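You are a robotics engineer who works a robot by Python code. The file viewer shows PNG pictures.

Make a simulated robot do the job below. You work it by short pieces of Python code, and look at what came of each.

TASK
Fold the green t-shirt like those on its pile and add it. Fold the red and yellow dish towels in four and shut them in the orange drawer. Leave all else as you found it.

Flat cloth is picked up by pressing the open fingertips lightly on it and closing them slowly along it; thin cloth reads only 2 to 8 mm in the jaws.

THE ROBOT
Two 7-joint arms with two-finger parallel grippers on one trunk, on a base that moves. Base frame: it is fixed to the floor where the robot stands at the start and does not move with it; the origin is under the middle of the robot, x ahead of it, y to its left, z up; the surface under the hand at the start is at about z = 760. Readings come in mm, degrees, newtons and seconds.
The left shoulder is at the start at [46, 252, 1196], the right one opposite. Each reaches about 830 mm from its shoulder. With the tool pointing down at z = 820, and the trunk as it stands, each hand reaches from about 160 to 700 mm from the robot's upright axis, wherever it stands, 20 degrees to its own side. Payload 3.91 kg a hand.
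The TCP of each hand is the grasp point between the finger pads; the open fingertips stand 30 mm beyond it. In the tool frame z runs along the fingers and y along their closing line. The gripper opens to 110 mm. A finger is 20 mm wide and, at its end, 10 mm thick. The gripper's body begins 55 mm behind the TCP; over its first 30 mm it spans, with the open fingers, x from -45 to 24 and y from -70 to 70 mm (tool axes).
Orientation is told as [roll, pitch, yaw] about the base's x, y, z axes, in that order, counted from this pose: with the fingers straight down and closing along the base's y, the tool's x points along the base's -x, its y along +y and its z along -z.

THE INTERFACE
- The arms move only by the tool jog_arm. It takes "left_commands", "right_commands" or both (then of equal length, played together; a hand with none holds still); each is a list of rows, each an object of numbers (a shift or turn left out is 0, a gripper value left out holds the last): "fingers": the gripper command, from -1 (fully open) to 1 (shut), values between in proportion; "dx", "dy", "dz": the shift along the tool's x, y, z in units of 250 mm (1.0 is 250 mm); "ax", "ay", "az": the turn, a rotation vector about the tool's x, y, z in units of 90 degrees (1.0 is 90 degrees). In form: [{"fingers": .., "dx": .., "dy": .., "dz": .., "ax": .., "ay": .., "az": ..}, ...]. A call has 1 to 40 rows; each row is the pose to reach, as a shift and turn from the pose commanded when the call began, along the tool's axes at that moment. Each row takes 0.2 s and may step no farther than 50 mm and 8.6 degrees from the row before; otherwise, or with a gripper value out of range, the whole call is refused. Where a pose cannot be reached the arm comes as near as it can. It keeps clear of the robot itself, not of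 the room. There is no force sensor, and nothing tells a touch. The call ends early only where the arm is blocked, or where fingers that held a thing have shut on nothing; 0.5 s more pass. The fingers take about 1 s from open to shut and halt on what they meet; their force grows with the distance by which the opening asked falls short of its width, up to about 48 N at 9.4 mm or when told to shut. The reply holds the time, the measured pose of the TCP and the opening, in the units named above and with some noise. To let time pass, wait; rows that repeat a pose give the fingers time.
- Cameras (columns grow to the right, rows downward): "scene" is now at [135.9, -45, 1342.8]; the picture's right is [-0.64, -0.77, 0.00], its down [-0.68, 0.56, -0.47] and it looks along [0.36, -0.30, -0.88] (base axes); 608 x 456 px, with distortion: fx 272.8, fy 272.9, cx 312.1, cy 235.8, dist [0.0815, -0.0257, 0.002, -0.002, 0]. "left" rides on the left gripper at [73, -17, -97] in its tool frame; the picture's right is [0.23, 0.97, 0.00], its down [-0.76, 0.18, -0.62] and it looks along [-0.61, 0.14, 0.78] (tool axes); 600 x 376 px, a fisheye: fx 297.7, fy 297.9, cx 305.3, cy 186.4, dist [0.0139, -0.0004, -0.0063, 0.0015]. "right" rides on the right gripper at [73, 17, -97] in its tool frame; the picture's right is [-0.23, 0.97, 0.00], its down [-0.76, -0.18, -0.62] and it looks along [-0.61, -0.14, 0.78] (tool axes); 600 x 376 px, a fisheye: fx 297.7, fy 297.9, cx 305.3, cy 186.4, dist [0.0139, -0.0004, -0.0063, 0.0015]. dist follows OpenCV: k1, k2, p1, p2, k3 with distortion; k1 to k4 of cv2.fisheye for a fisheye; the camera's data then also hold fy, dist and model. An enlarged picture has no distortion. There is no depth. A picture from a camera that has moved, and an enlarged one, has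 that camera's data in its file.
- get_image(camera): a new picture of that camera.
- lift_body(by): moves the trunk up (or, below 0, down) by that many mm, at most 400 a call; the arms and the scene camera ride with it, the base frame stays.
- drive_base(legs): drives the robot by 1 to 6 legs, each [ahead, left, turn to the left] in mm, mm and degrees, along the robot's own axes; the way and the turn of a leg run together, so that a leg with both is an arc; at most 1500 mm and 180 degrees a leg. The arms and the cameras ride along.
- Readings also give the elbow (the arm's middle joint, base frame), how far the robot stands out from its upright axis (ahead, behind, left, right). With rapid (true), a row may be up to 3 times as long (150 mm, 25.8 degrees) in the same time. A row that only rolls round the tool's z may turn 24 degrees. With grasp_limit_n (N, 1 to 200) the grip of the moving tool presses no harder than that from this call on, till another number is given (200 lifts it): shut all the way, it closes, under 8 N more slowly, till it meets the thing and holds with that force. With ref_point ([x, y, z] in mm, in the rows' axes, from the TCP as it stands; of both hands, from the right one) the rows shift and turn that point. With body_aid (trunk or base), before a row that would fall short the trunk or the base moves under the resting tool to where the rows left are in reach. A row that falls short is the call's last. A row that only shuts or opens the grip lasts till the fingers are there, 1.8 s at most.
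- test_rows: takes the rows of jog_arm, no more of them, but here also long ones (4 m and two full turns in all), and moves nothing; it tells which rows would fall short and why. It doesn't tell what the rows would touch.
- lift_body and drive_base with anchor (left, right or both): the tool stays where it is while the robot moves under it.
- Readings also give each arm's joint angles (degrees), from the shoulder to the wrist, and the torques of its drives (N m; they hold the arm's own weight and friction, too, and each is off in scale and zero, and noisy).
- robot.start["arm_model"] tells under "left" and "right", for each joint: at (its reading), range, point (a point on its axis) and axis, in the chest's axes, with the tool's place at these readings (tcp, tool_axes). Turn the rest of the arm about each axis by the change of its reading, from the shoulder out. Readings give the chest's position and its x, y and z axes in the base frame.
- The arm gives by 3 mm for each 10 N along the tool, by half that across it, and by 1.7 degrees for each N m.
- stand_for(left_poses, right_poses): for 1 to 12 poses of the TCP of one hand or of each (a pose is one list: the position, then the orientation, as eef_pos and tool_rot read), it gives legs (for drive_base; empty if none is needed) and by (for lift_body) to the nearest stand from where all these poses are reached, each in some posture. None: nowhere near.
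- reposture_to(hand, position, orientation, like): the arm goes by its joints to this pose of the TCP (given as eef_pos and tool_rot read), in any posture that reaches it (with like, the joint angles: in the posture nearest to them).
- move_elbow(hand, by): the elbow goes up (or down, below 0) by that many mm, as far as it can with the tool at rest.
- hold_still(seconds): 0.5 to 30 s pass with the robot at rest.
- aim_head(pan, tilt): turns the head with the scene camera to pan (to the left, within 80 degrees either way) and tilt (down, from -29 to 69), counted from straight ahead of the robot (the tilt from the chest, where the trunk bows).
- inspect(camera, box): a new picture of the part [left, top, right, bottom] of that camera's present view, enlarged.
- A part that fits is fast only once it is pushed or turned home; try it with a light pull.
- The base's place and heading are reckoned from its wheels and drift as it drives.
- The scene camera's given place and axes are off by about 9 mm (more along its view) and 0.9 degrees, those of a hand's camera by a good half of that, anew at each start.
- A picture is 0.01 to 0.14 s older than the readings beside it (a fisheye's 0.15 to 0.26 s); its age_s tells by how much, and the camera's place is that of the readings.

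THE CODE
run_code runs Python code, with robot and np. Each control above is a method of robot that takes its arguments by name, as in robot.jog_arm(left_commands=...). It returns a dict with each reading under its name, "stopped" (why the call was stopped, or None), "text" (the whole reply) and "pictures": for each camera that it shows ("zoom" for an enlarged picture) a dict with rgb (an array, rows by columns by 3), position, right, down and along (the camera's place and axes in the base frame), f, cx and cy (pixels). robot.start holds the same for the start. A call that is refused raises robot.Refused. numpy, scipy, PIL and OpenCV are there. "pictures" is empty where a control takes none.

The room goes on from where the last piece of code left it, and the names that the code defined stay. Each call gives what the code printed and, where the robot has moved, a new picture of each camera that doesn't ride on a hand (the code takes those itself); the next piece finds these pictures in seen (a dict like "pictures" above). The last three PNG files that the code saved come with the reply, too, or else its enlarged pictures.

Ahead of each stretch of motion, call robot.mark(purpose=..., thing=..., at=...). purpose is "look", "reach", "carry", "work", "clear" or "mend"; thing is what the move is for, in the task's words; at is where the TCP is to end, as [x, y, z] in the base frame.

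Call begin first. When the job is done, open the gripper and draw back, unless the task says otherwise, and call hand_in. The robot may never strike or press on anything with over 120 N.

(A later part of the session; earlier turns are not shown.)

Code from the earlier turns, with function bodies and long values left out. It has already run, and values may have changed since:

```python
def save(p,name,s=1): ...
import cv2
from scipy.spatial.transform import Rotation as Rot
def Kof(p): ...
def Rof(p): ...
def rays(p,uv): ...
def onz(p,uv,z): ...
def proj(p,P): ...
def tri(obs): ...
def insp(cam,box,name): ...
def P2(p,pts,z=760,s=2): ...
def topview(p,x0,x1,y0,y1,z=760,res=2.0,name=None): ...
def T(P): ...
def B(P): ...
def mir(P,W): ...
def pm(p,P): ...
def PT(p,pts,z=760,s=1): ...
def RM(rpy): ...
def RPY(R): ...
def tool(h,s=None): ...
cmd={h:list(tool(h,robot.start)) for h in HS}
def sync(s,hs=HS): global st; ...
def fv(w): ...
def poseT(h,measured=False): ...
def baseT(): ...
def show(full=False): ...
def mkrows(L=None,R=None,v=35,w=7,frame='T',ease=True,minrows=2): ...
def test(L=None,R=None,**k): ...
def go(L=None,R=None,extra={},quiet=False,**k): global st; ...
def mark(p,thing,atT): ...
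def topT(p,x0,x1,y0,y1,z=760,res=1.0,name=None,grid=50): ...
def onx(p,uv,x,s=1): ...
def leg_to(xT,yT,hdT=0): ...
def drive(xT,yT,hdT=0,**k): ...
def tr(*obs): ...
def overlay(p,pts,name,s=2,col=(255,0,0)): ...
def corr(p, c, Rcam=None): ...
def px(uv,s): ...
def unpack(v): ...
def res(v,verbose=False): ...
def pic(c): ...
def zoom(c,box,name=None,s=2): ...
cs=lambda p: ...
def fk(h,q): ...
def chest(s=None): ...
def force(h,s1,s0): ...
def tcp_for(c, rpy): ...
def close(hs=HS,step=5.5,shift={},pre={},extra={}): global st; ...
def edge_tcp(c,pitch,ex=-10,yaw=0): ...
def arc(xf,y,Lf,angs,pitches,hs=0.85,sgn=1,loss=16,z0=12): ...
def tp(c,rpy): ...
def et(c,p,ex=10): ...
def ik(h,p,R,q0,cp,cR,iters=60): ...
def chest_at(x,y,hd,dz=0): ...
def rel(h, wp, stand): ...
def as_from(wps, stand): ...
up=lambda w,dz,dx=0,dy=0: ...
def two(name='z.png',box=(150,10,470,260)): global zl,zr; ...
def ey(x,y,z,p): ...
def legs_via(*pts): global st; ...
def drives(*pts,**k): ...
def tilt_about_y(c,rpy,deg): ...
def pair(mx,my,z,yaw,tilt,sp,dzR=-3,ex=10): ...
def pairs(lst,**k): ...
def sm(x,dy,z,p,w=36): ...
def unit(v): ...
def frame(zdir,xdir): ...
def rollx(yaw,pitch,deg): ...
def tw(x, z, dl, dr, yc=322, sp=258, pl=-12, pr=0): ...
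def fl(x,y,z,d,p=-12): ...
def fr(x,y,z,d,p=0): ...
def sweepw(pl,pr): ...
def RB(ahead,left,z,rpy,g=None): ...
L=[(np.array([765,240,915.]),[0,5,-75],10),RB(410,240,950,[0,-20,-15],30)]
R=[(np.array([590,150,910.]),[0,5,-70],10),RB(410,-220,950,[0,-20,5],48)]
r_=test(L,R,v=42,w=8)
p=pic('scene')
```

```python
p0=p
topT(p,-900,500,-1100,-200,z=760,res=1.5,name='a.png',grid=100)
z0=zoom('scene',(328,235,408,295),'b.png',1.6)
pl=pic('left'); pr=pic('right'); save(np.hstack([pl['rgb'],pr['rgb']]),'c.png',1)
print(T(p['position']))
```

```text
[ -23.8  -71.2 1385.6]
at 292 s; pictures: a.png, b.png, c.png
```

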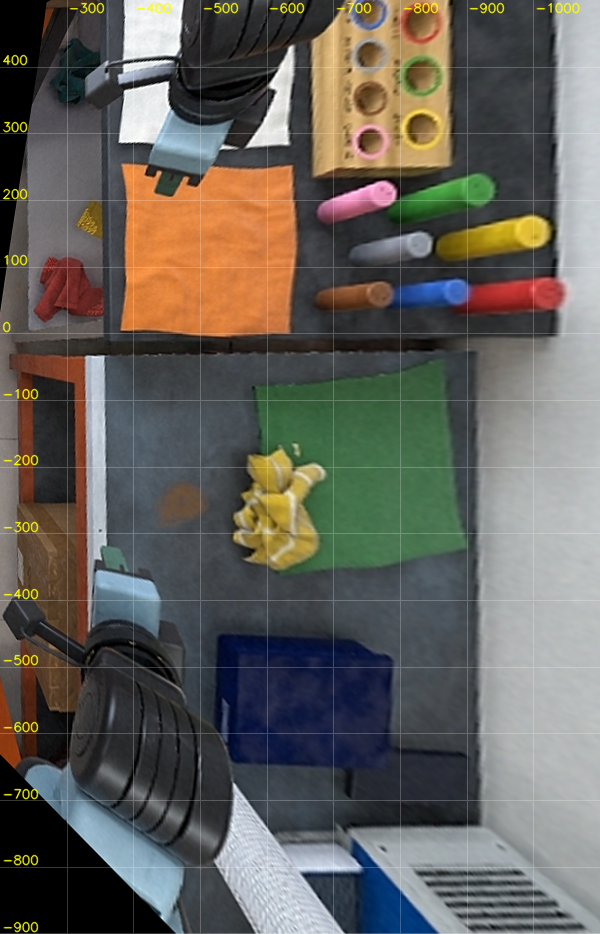

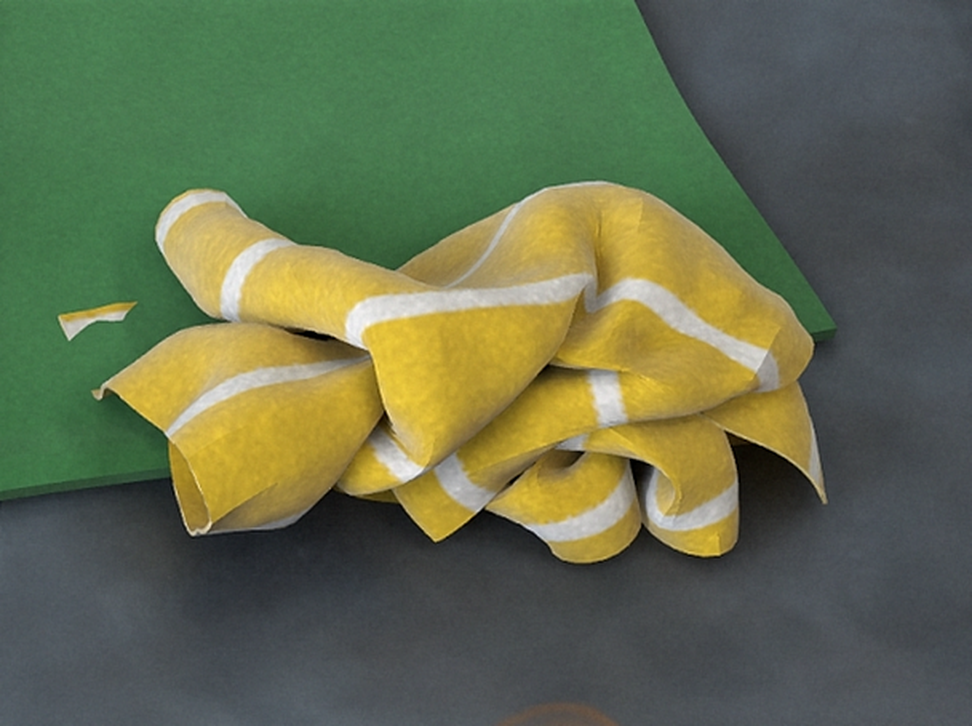

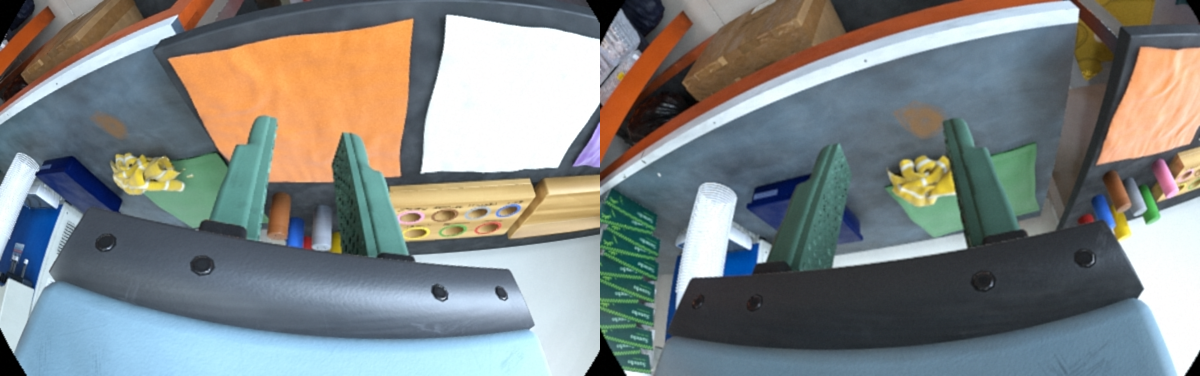

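```python
zl0=zoom('left',(100,130,200,230)); zr0=zoom('right',(280,130,380,230)); save(np.hstack([zl0['rgb'],zr0['rgb']]),'a.png',1)
save(pr['rgb'],'b.png',2); save(pl['rgb'],'c.png',2)
```

```text
at 292 s; pictures: a.png, b.png, c.png
```

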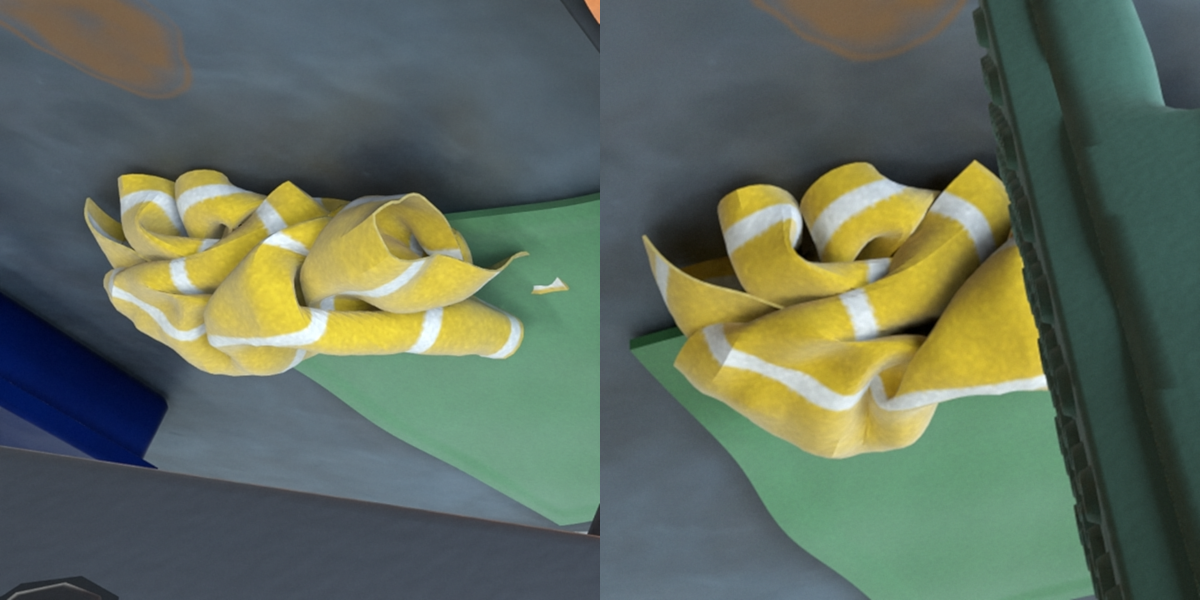

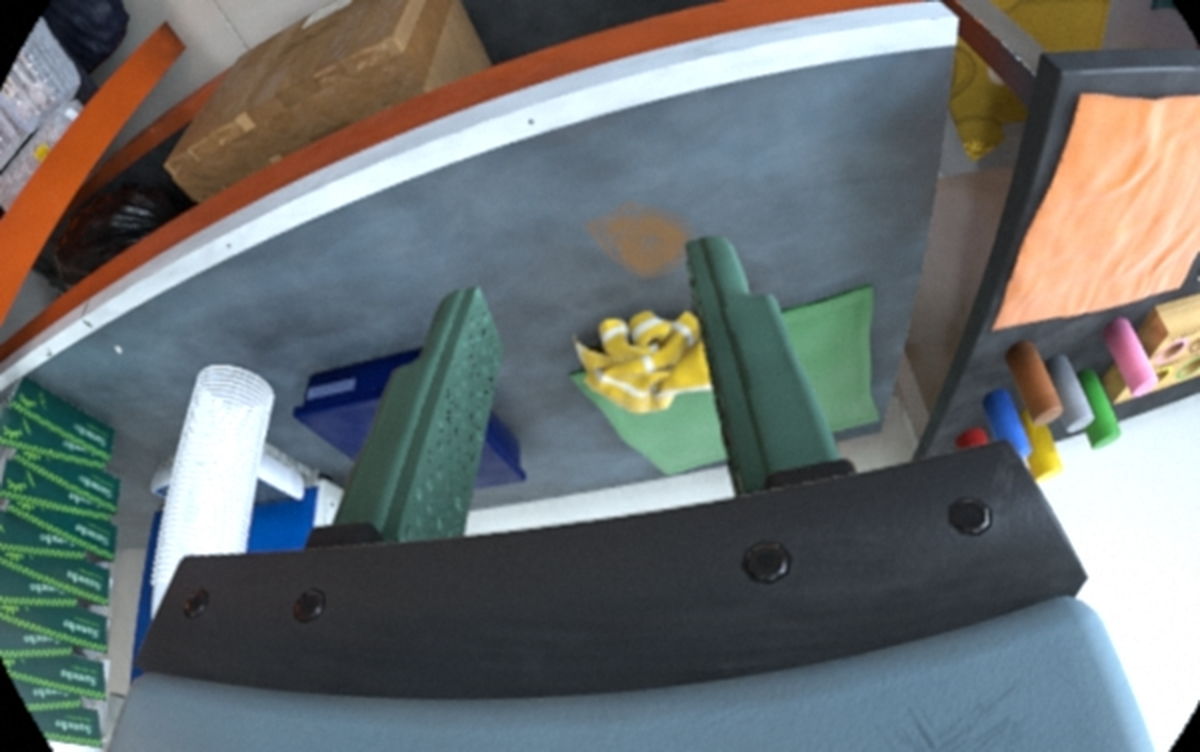

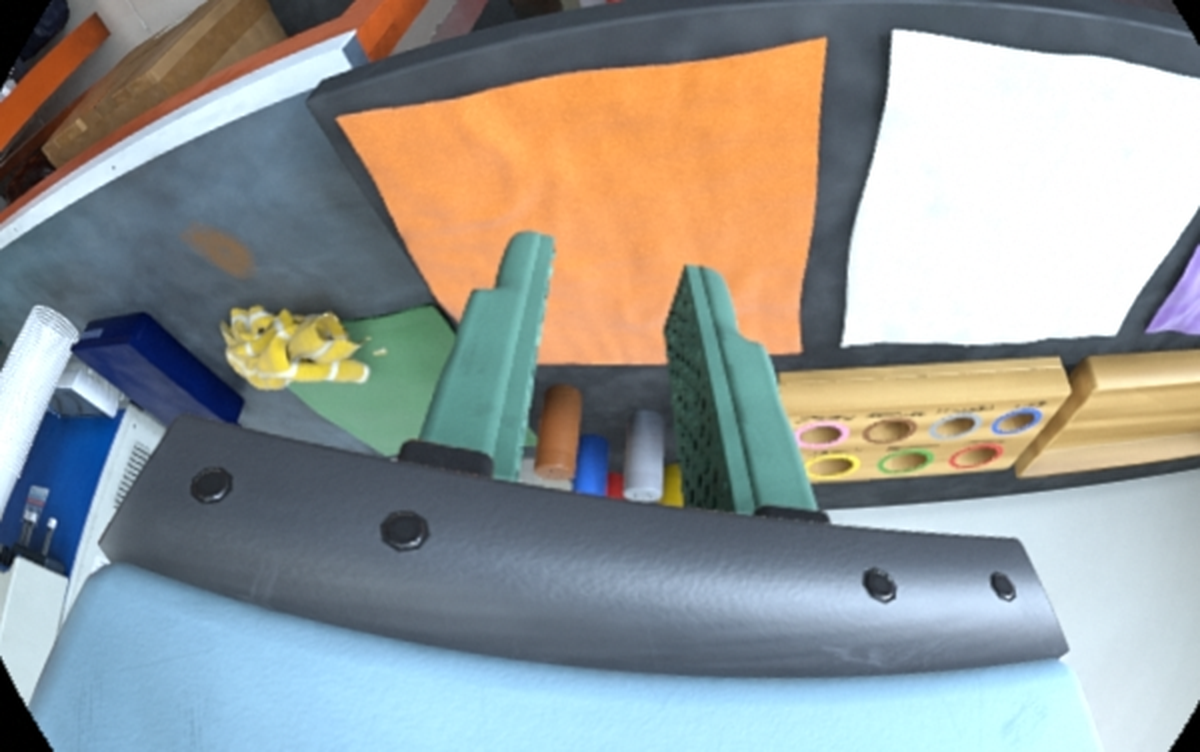

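```python
A=tr((z0,(825,502),1.6),(zl0,(88,198),1),(zr0,(43,235),1)); print('a',A)
Bc=tr((z0,(437,542),1.6),(zl0,(289,180),1),(zr0,(375,160),1)); print('b',Bc)
print('c',tr((z0,(95,397),1.6),(zl0,(527,253),1)))
print('d',tr((z0,(68,340),1.6),(zl0,(560,278),1)))
print('mat corner',tr((z0,(835,330),1.6),(zr0,(30,347),1)))
print('a base',tr((z0,(798,382),1.6),(zr0,(85,335),1)))
print('a edge',tr((z0,(725,430),1.6),(zr0,(160,300),1)))
print('b stripe edge R',tr((z0,(488,503),1.6),(zr0,(338,198),1),(zl0,(262,205),1)))
print('b stripe edge L',tr((z0,(440,462),1.6),(zr0,(388,248),1),(zl0,(277,230),1)))
print('loop1',tr((z0,(715,555),1.6),(zr0,(148,184),1),(zl0,(125,175),1)))
print('loop2',tr((z0,(575,562),1.6),(zr0,(265,162),1),(zl0,(205,170),1)))
print('top',tr((z0,(588,278),1.6),(zr0,(288,403),1),(zl0,(212,340),1)))
print('mat near-left',tr((p0,(493,447),1.6),(pr,(873,286),2),(pl,(435,307),2)))
print('bench corner',tr((p0,(478,577),1.6),(pr,(955,45),2)))
print('cups base',tr((pr,(235,385),2),(pl,(52,325),2)))
print(T(pl['position']),T(pr['position']))
```

```text
a (array([-382.4, -628.9,  674.7]), [1.7, 0.8, 1.6])
b (array([-270.8, -628.8,  674.3]), [1.8, 1.7, 2.6])
c (array([-189.9, -695.3,  670.3]), [0.6, 0.6])
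d (array([-186.8, -719.7,  668.6]), [0.5, 0.5])
mat corner (array([-404.3, -681.3,  684.1]), [1.0, 1.0])
a base (array([-373. , -641. ,  710.6]), [1.0, 1.0])
a edge (array([-343.2, -620.5,  717.7]), [0.2, 0.2])
b stripe edge R (array([-285.1, -633.4,  683.2]), [1.9, 1.9, 1.3])
b stripe edge L (array([-271.3, -636.1,  700.1]), [1.9, 5.6, 3.9])
loop1 (array([-342.6, -611.5,  678.1]), [2.0, 1.5, 0.9])
loop2 (array([-305.1, -616.3,  675.3]), [2.3, 2.2, 1.5])
top (array([-314.8, -665.6,  735. ]), [2.2, 2.3, 1.6])
mat near-left (array([ -86.3, -652.4,  673.7]), [2.2, 2.3, 2.7])
bench corner (array([ -33.9, -396.1,  671.3]), [1.1, 1.1])
cups base (array([-778.3, -566.7,  678.3]), [5.1, 5.1])
[ 202.9 -244.9 1015.5] [-249.8 -179.2 1015. ]
at 292 s; pictures: none, as the robot has not moved
```

```python
print('orange leg',PT(p0,[(875,690)],0,1.6))
stand=(-190,-75,-95)
rpyA=[0,-45,-108]; RA=RM(rpyA); tipA=np.array([-376,-642,683.]); gA=tipA-RA[:,2]*30
preA=gA-RA[:,2]*85
W=[(preA+[0,10,60],[0,-38,-103],40),(preA,rpyA,36),(gA,rpyA,34)]
print(RA, gA, preA, [rel('right',w,stand) for w in W])
test(None,as_from(W,stand),v=40)
```

```text
orange leg [[-1034.9  -299.6     0. ]]
[[ 0.2  1.  -0.2]
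 [ 0.7 -0.3 -0.7]
 [-0.7 -0.  -0.7]] [-369.4 -621.8  704.2] [-350.9 -564.7  764.3] [(array([ 376. , -102.2,  974. ]), 425), (array([370.9, -87.4, 898.7]), 470), (array([ 429.5, -100.9,  838.6]), 546)]
10 rows: every row is in reach
at 292 s; pictures: scene
```

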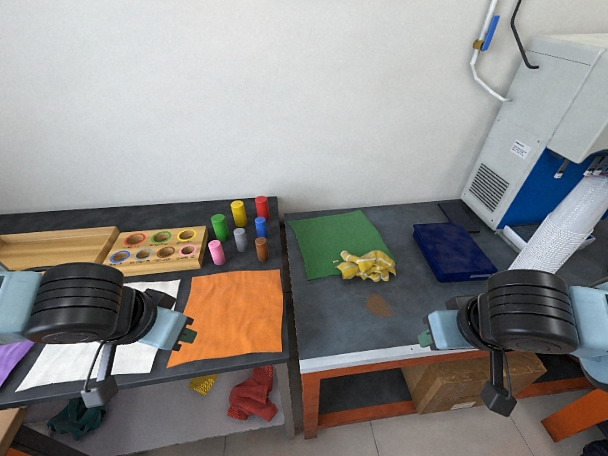

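```python
mark('reach','yellow dish towel',gA)
drive(*stand)
go(None,W[:2],v=38)
zr=zoom('right',(170,60,450,340)); z1=zoom('scene',(300,230,480,365)); save(zr['rgb'],'a.png',1.4); save(z1['rgb'],'b.png',1.5)
```

```text
l T [  23.6 -498.8  950.8] [  -0.2  -20.1 -109.3] err [0. 0. 0.] w 29.8 elb [ 328.  -346.2 1210. ]
r T [-434.7 -463.5  950.6] [  0.1 -20.3 -89.5] err [0. 0. 0.] w 49.0 elb [-719.  -273.6 1129.9]
base (array([-182.9,  -77.1]), np.float64(-94.39999999999999)) chest [-184.6 -102.7 1200.5] clock 294.4 stopped None
l T [  22.  -499.9  950.5] [  -0.1  -20.  -109.4] err [-1.6 -1.1 -0.3] w 29.8 elb [ 327.  -346.6 1211.1]
r T [-352.2 -565.2  763.5] [   0.   -45.  -108.2] err [-1.3 -0.5 -0.8] w 37.0 elb [-581.9 -334.5 1000.1]
base (array([-183.5,  -74.2]), np.float64(-94.5)) chest [-186.  -104.2 1201. ] clock 296.4 stopped None
at 296 s; pictures: scene, a.png, b.png
```

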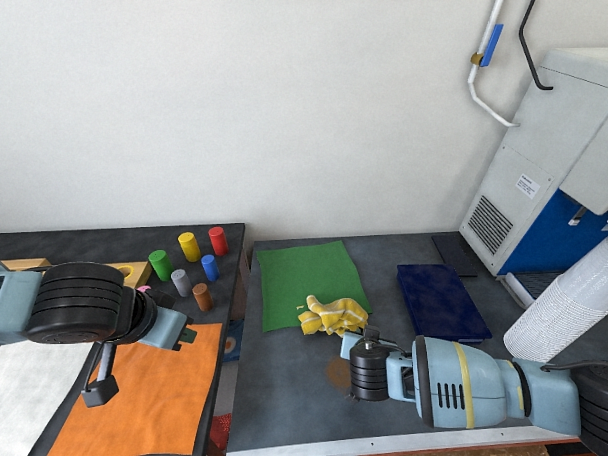

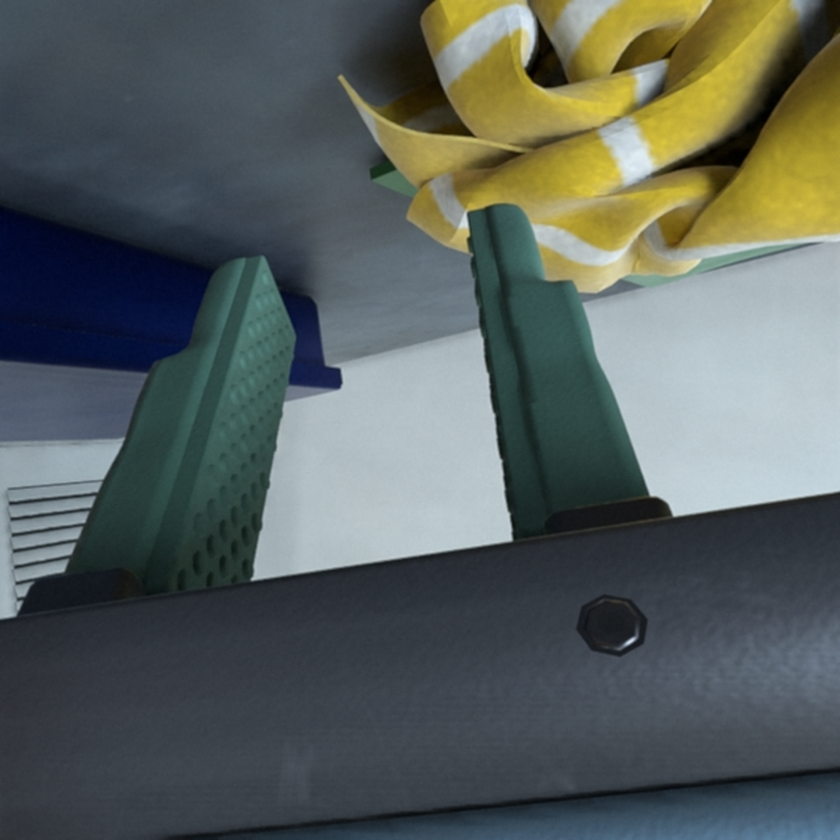

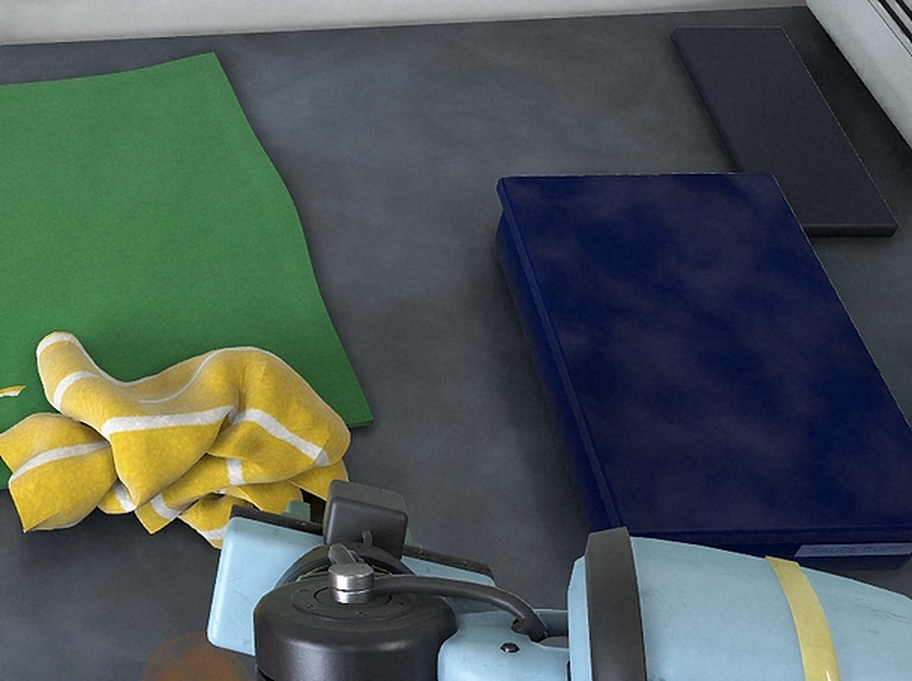

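```python
print(PT(zr,[(340,75)],674.7,1.4), tr((zr,(340,75),1.4),(z0,(825,502),1.6)))
print('stripe end',tr((zr,(377,143),1.4),(z0,(808,420),1.6)), tr((zr,(377,143),1.4),(zr0,(65,305),1)))
print('base',tr((zr,(415,187),1.4),(z0,(798,382),1.6)))
print('mat',tr((zr,(371,171),1.4),(z1,(372,421),1.5)),tr((zr,(371,171),1.4),(zr0,(30,342),1)))
def fingers_on(p,pos,rpy,op,s=1.4,img=None):
    R=np.array(rpy) if np.shape(rpy)==(3,3) else RM(rpy)
    im=cv2.resize(p['rgb'],None,fx=s,fy=s,interpolation=cv2.INTER_CUBIC) if img is None else img
    for sg in (1,-1):
        P=np.array([pos+R@[x,sg*op/2,zz] for x,zz in ((10,0),(10,30),(-10,30),(-10,0))])
        uv=((proj(p,B(P))+.5)*s-.5).round().astype(np.int32); cv2.polylines(im,[uv],True,(255,0,0),1,cv2.LINE_AA)
    return im
save(fingers_on(zr,gA,rpyA,34),'a.png',1); save(fingers_on(z0,gA,rpyA,34,1.6),'b.png',1)
```

```text
[[-377.1 -624.9  674.7]] (array([-381.8, -629.7,  671.5]), [2.0, 2.0])
stripe end (array([-382.1, -648.6,  684.4]), [1.1, 1.1]) (array([-390.2, -672. ,  674.4]), [2.2, 2.2])
base (array([-374. , -648.4,  701.4]), [2.5, 2.5])
mat (array([-405.6, -691.4,  671.7]), [0.3, 0.3]) (array([-414.2, -710.1,  663.2]), [0.3, 0.3])
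at 296 s; pictures: a.png, b.png
```

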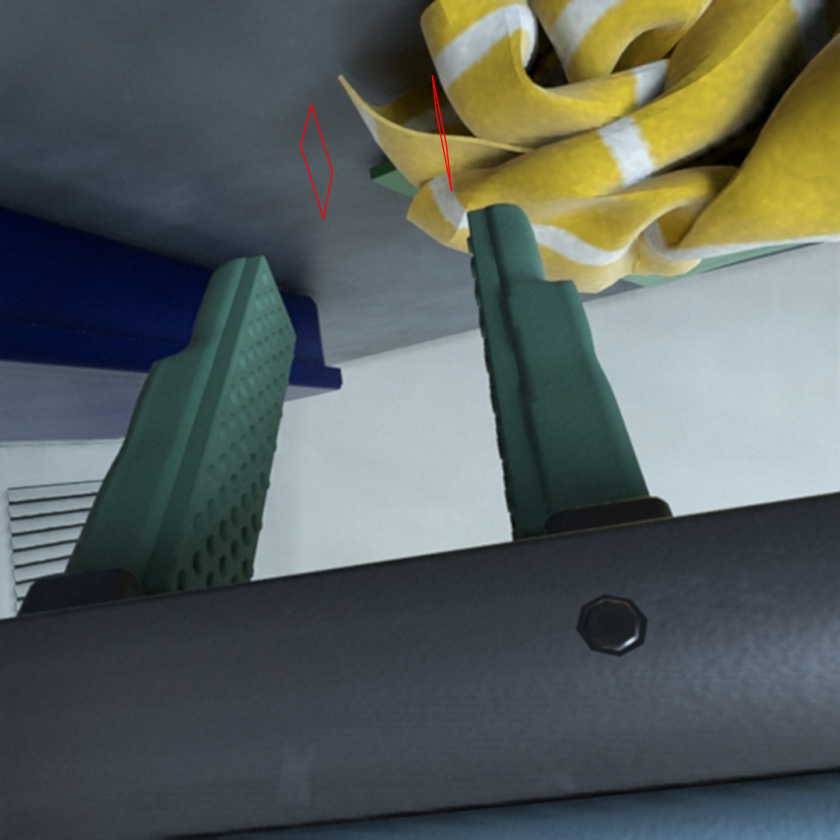

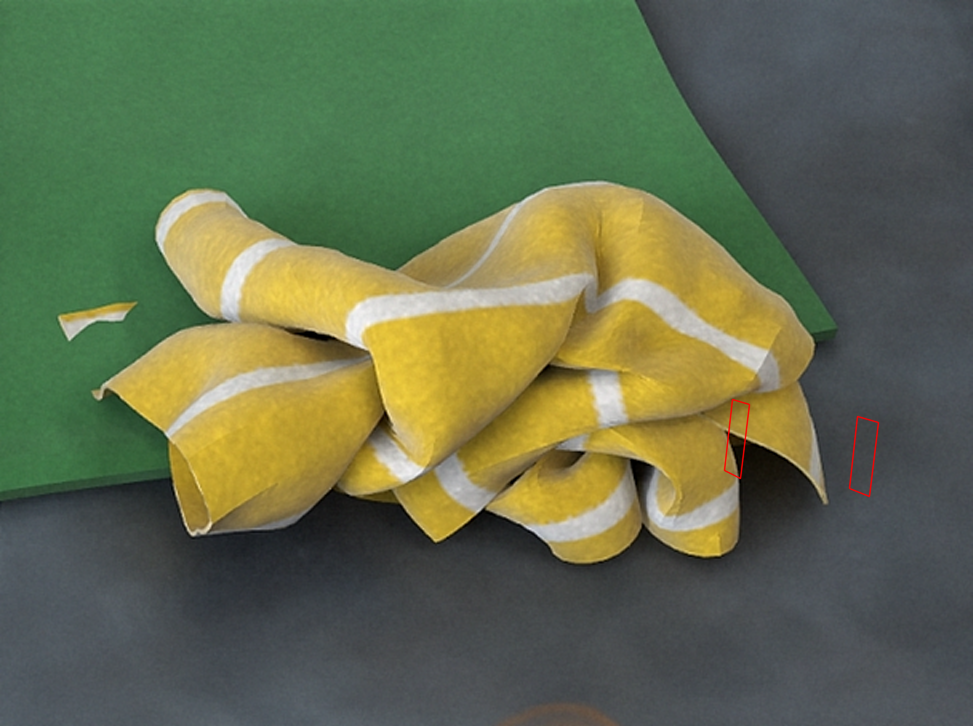

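```python
rpyA=[0,-48,-100]; RA=RM(rpyA)
def atA(x,y,z): return np.array([x,y,z])-RA[:,2]*30
W=[(atA(-374,-604,705),rpyA,32),(atA(-375,-616,685),rpyA,30),(atA(-379,-648,684),rpyA,30)]
print(W[-1][0], 'cam z', (W[-1][0]+RA@[73,17,-97])[2], 'body low', (W[-1][0]+RA@[24,0,-55])[2])
r_=test(None,W,v=18)
if 'every row' in r_['text']:
    mark('reach','yellow dish towel',W[-1][0])
    go(None,W,v=18)
    zr=zoom('right',(190,110,410,330)); save(zr['rgb'],'a.png',1.4)
```

```text
[-375.1 -626.   704.1] cam z 714.7300147477252 body low 723.0406257290455
8 rows: every row is in reach
l T [  22.1 -499.9  950.5] [  -0.1  -20.  -109.4] err [-1.5 -1.1 -0.3] w 29.8 elb [ 327.5 -347.5 1209.9]
r T [-376.1 -626.8  703.4] [   0.3  -47.7 -100.4] err [-1.  -0.8 -0.7] w 30.1 elb [-568.3 -336.2  991. ]
base (array([-183.5,  -74.2]), np.float64(-94.5)) chest [-186.2 -104.5 1200. ] clock 298.4 stopped None
at 298 s; pictures: scene, a.png
```

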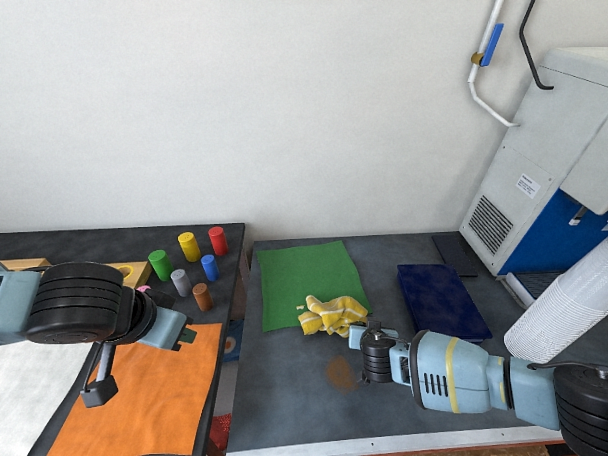

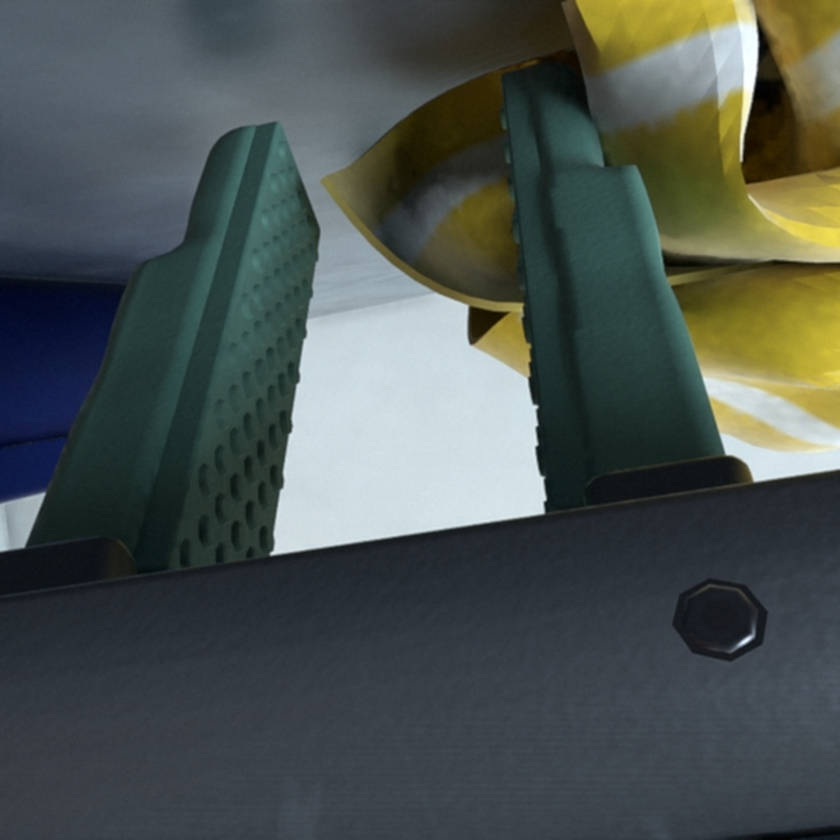

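```python
pl=pic('left'); uv=proj(pl,B([[-378,-640,685]]))[0]; print(uv)
zl=zoom('left',(uv[0]-40,uv[1]-40,uv[0]+40,uv[1]+40)); save(fingers_on(zl,poseT('right')[0],rpyA,30,1.3),'a.png',1)
z1=zoom('scene',(330,295,410,355)); save(fingers_on(z1,poseT('right')[0],rpyA,30,1.4),'b.png',1)
im=fingers_on(zr,poseT('right')[0],rpyA,30,1.4)
for P in ([-381,-630,672],[-382,-648,684],[-374,-648,701]):
    u=((proj(zr,B([P]))[0]+.5)*1.4).astype(int); cv2.circle(im,tuple(int(x) for x in u),5,(0,255,255),2)
save(im,'c.png',1)
```

```text
[104.5 101. ]
at 298 s; pictures: a.png, b.png, c.png
```

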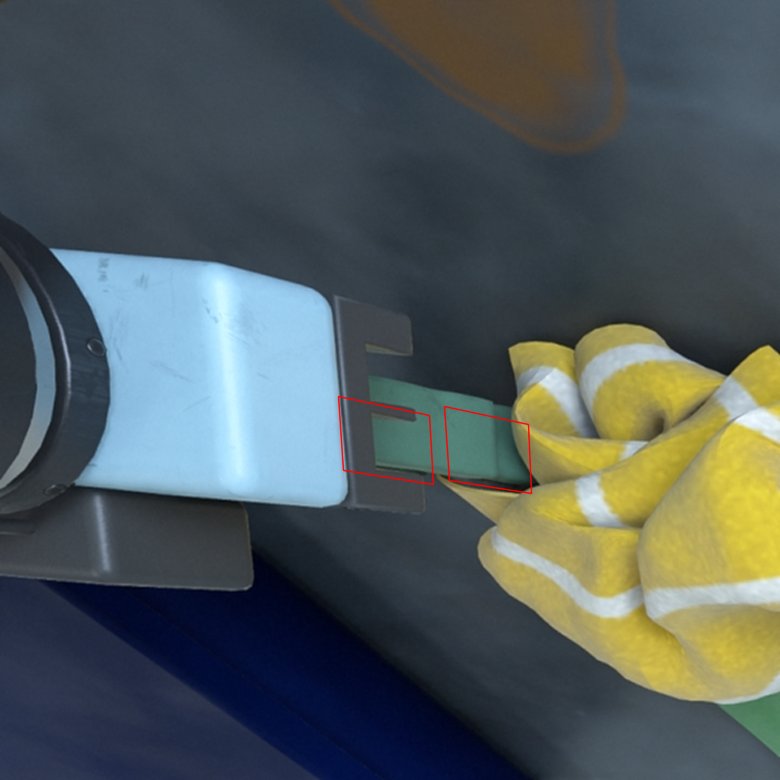

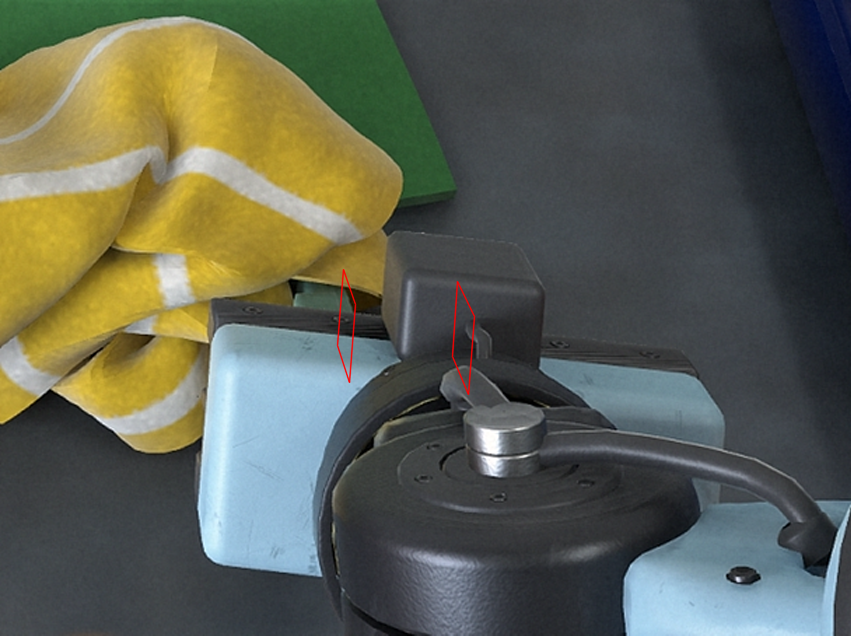

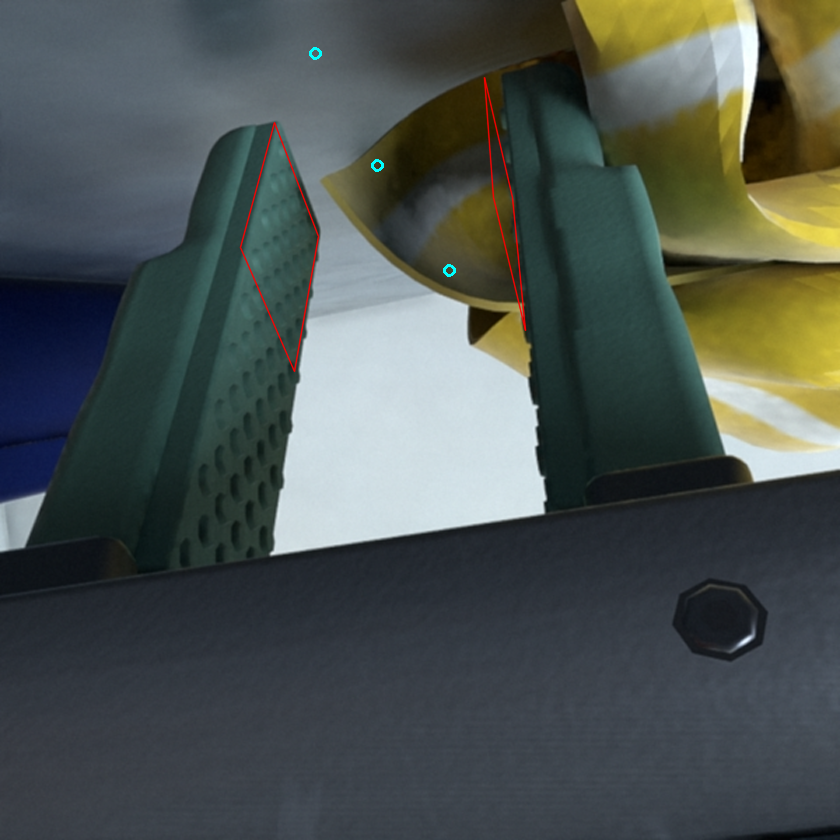

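```python
off=np.array([0,-16])
t,e=tr((zl,(440,478+12),1.3),(zr,(322,178),1.4)); print(t,e)
P,_=poseT('right')[:2]
print('tool coords',(t-P)@RA)
t2,e=tr((z1,(345,289),1.4),(zr,(520,308),1.4)); print(t2,e,(t2-P)@RA)
t3,e=tr((z1,(380,300),1.4),(zr,(440,290),1.4)); print(t3,e,(t3-P)@RA)
```

```text
[-397.8 -658.   684.4] [3.8, 3.8]
tool coords [ -9.  -16.8  39.5]
[-361.9 -641.2  708.3] [1.3, 1.3] [-11.6  15.7   6.5]
[-371.5 -639.8  704.2] [1.5, 1.5] [-8.7  6.   9.5]
at 298 s; pictures: none, as the robot has not moved
```

```python
print('upper fold tip',tr((z1,(400,185),1.4),(zr,(470,345),1.4),(zl,(480,560),1.3)))
P0=T(cmd['right'][0]); piv=P0+RA@[0,15,0]
def rolled(a,op,dz=0,dx=0,dy=0):
    R=RA@Rot.from_euler('z',-a,degrees=True).as_matrix()
    return (piv+RA@[dx,dy,dz]-R@[0,op/2,0],R,op)
W=[rolled(25,36,-3),rolled(55,30,-2,-1,-2)]
for w in W: print(w[0], 'right tip',w[0]+w[1]@[0,-w[2]/2-5,30],'left tip',w[0]+w[1]@[0,w[2]/2+5,30],'body',w[0]+w[1]@[24,70,-55],'cam',w[0]+w[1]@[73,17,-97])
test(None,W,v=15,w=8)
```

```text
upper fold tip (array([-379.6, -667. ,  711.5]), [1.7, 0.9, 1.9])
[-376.9 -628.6  711.7] right tip [-402.4 -653.4  698.9] left tip [-359.1 -647.8  684.4] body [-311.4 -563.8  710.4] cam [-371.1 -506.6  722.1]
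[-372.1 -634.1  715.3] right tip [-389.2 -664.9  707.4] left tip [-362.8 -647.3  683. ] body [-336.5 -550.5  699.2] cam [-402.4 -517.7  738.7]
9 rows: every row is in reach
at 298 s; pictures: scene
```

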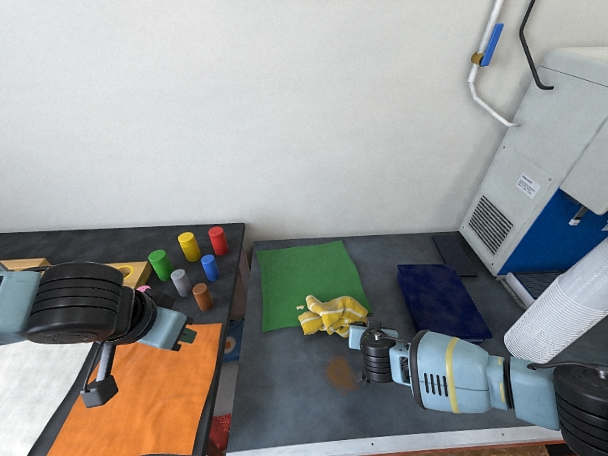

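```python
W=[rolled(24,34,-2,-1,-3),rolled(48,26,-1,-1,-6)]
for w in W: print(w[0], 'right tip',w[0]+w[1]@[0,-w[2]/2-5,30],'left tip',w[0]+w[1]@[0,w[2]/2+5,30])
mark('reach','yellow dish towel',W[-1][0])
go(None,W,v=15,w=8)
zr=zoom('right',(190,110,410,330)); save(zr['rgb'],'a.png',1.4)
z1=zoom('scene',(330,295,410,355)); save(z1['rgb'],'b.png',1.2)
```

```text
[-379.3 -629.2  711.3] right tip [-404.  -653.5  697.9] left tip [-362.3 -648.7  684.6]
[-375.9 -632.4  712.7] right tip [-393.2 -661.1  702.5] left tip [-366.4 -647.6  682.7]
l T [  22.1 -499.9  950.5] [  -0.1  -20.  -109.4] err [-1.5 -1.1 -0.3] w 29.8 elb [ 327.5 -347.5 1209.9]
r T [-377.4 -633.3  712.1] [-39.4 -29.8 -41.2] err [-1.5 -0.9 -0.6] w 25.9 elb [-558.6 -372.5 1034.8]
base (array([-183.5,  -74.2]), np.float64(-94.5)) chest [-186.2 -104.5 1200.2] clock 300.9 stopped None
at 301 s; pictures: scene, a.png, b.png
```

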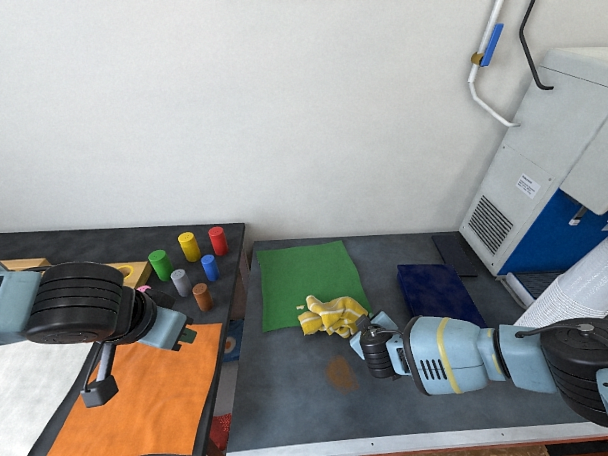

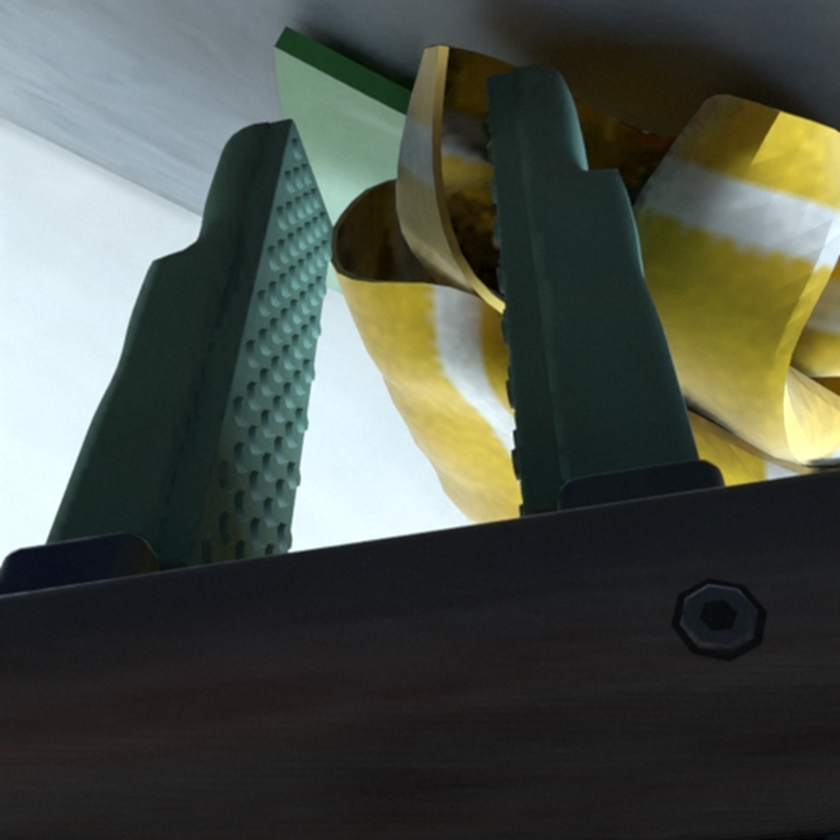

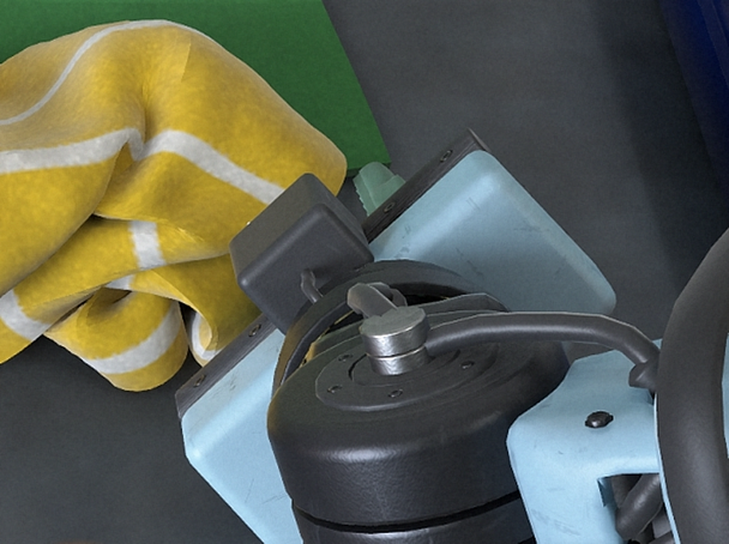

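```python
Rg=W[-1][1]
close(['right'],step=6.5,shift={'right':list(Rg@[0,6,2])})
zr=zoom('right',(190,110,410,330)); save(zr['rgb'],'a.png',1.4)
```

```text
l T [  22.1 -499.9  950.5] [  -0.1  -20.  -109.4] err [-1.5 -1.1 -0.3] w 29.8 elb [ 327.5 -347.5 1209.9]
r T [-372.7 -632.2  706.6] [-39.5 -29.7 -41.2] err [-1.  -0.6 -1.4] w 1.9 elb [-553.3 -372.4 1031. ]
base (array([-183.5,  -74.2]), np.float64(-94.5)) chest [-186.3 -104.4 1200.2] clock 302.1 stopped None
at 302 s; pictures: scene, a.png
```

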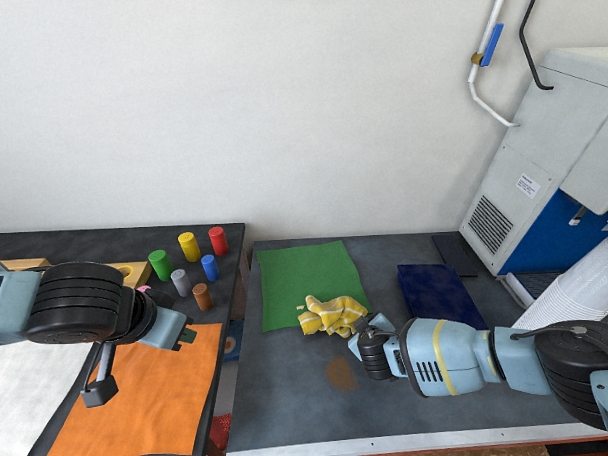

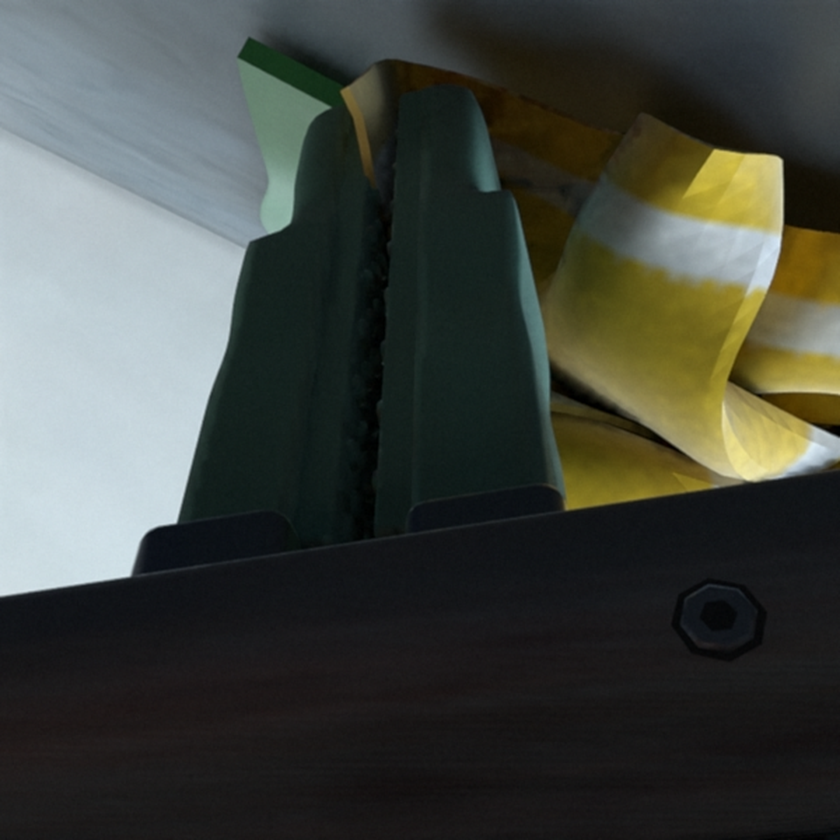

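```python
hang=RB(486,-35,1235,[0,-22,60],0); print(hang[0])
W=[(np.array([-366,-622,760.]),[-32,-28,-41],0),(np.array([-335,-615,900.]),[-15,-25,-38],0),hang]
r_=test(None,W,v=35)
mark('carry','yellow dish towel',hang[0])
go(None,W[:2],v=30)
z1=zoom('scene',(250,220,450,370)); save(z1['rgb'],'b.png',1.4)
pl=pic('left'); save(pl['rgb'],'a.png',1.5)
```

```text
[-256.5 -556.  1235. ]
18 rows: every row is in reach
l T [  22.1 -499.9  950.5] [  -0.1  -20.  -109.4] err [-1.5 -1.1 -0.3] w 29.8 elb [ 327.5 -347.5 1209.9]
r T [-335.9 -615.3  899.6] [-14.8 -25.2 -38.2] err [-0.9 -0.3 -0.4] w 1.9 elb [-615.7 -386.4 1183. ]
base (array([-183.5,  -74.2]), np.float64(-94.5)) chest [-186.2 -104.5 1200.9] clock 304.4 stopped None
at 305 s; pictures: scene, b.png, a.png
```

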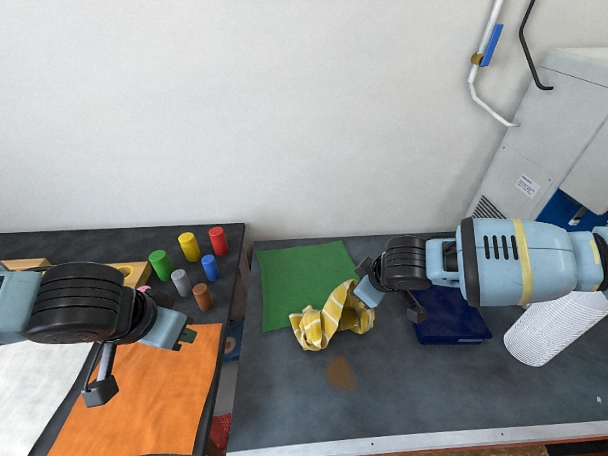

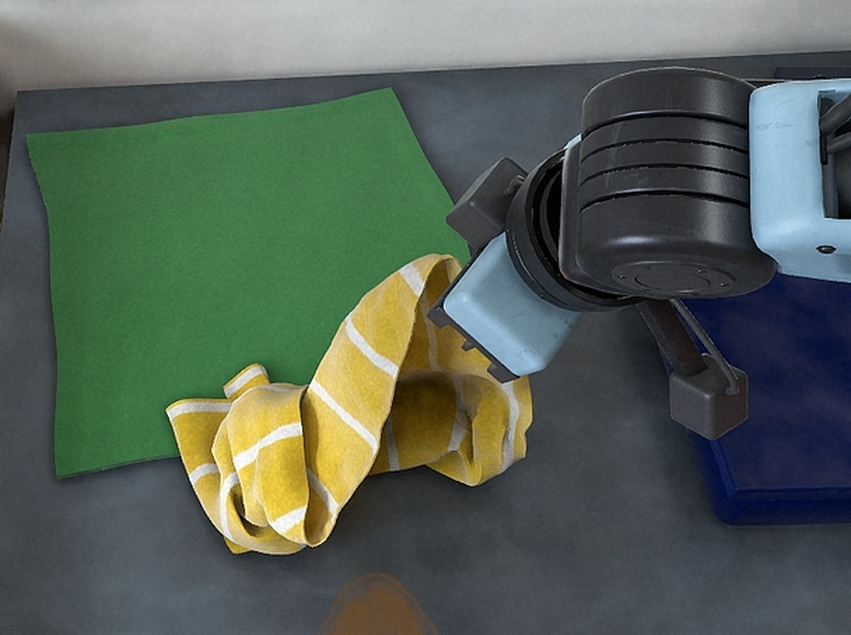

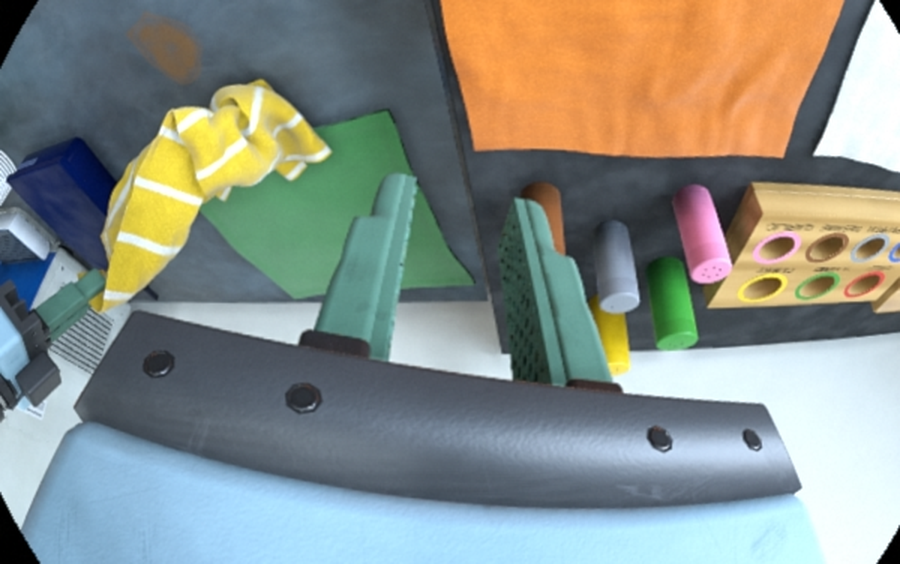

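```python
R=[hang]; L=[RB(440,190,990,[0,-62,-58],50)]
r_=test(L,R,v=34)
if 'every row' in r_['text']:
    mark('carry','yellow dish towel',hang[0])
    go(L,R,v=34)
    p=pic('scene'); z1=zoom('scene',(215,130,435,400)); save(z1['rgb'],'b.png',1.5)
    pl=pic('left'); pr=pic('right'); save(np.vstack([pl['rgb'],pr['rgb']]),'a.png',1.5)
```

```text
12 rows: every row is in reach
l T [ -29.3 -528.8  989.4] [   0.1  -61.7 -152.5] err [-0.7 -1.  -0.6] w 50.7 elb [ 357.  -301.6 1204.9]
r T [-257.6 -557.  1233.5] [  0.3 -21.9 -34.7] err [-1.1 -1.  -1.5] w 1.9 elb [-579.  -370.2 1338.2]
base (array([-183.5,  -74.2]), np.float64(-94.5)) chest [-186.1 -103.7 1202.4] clock 308.9 stopped None
at 312 s; pictures: scene, b.png, a.png
```

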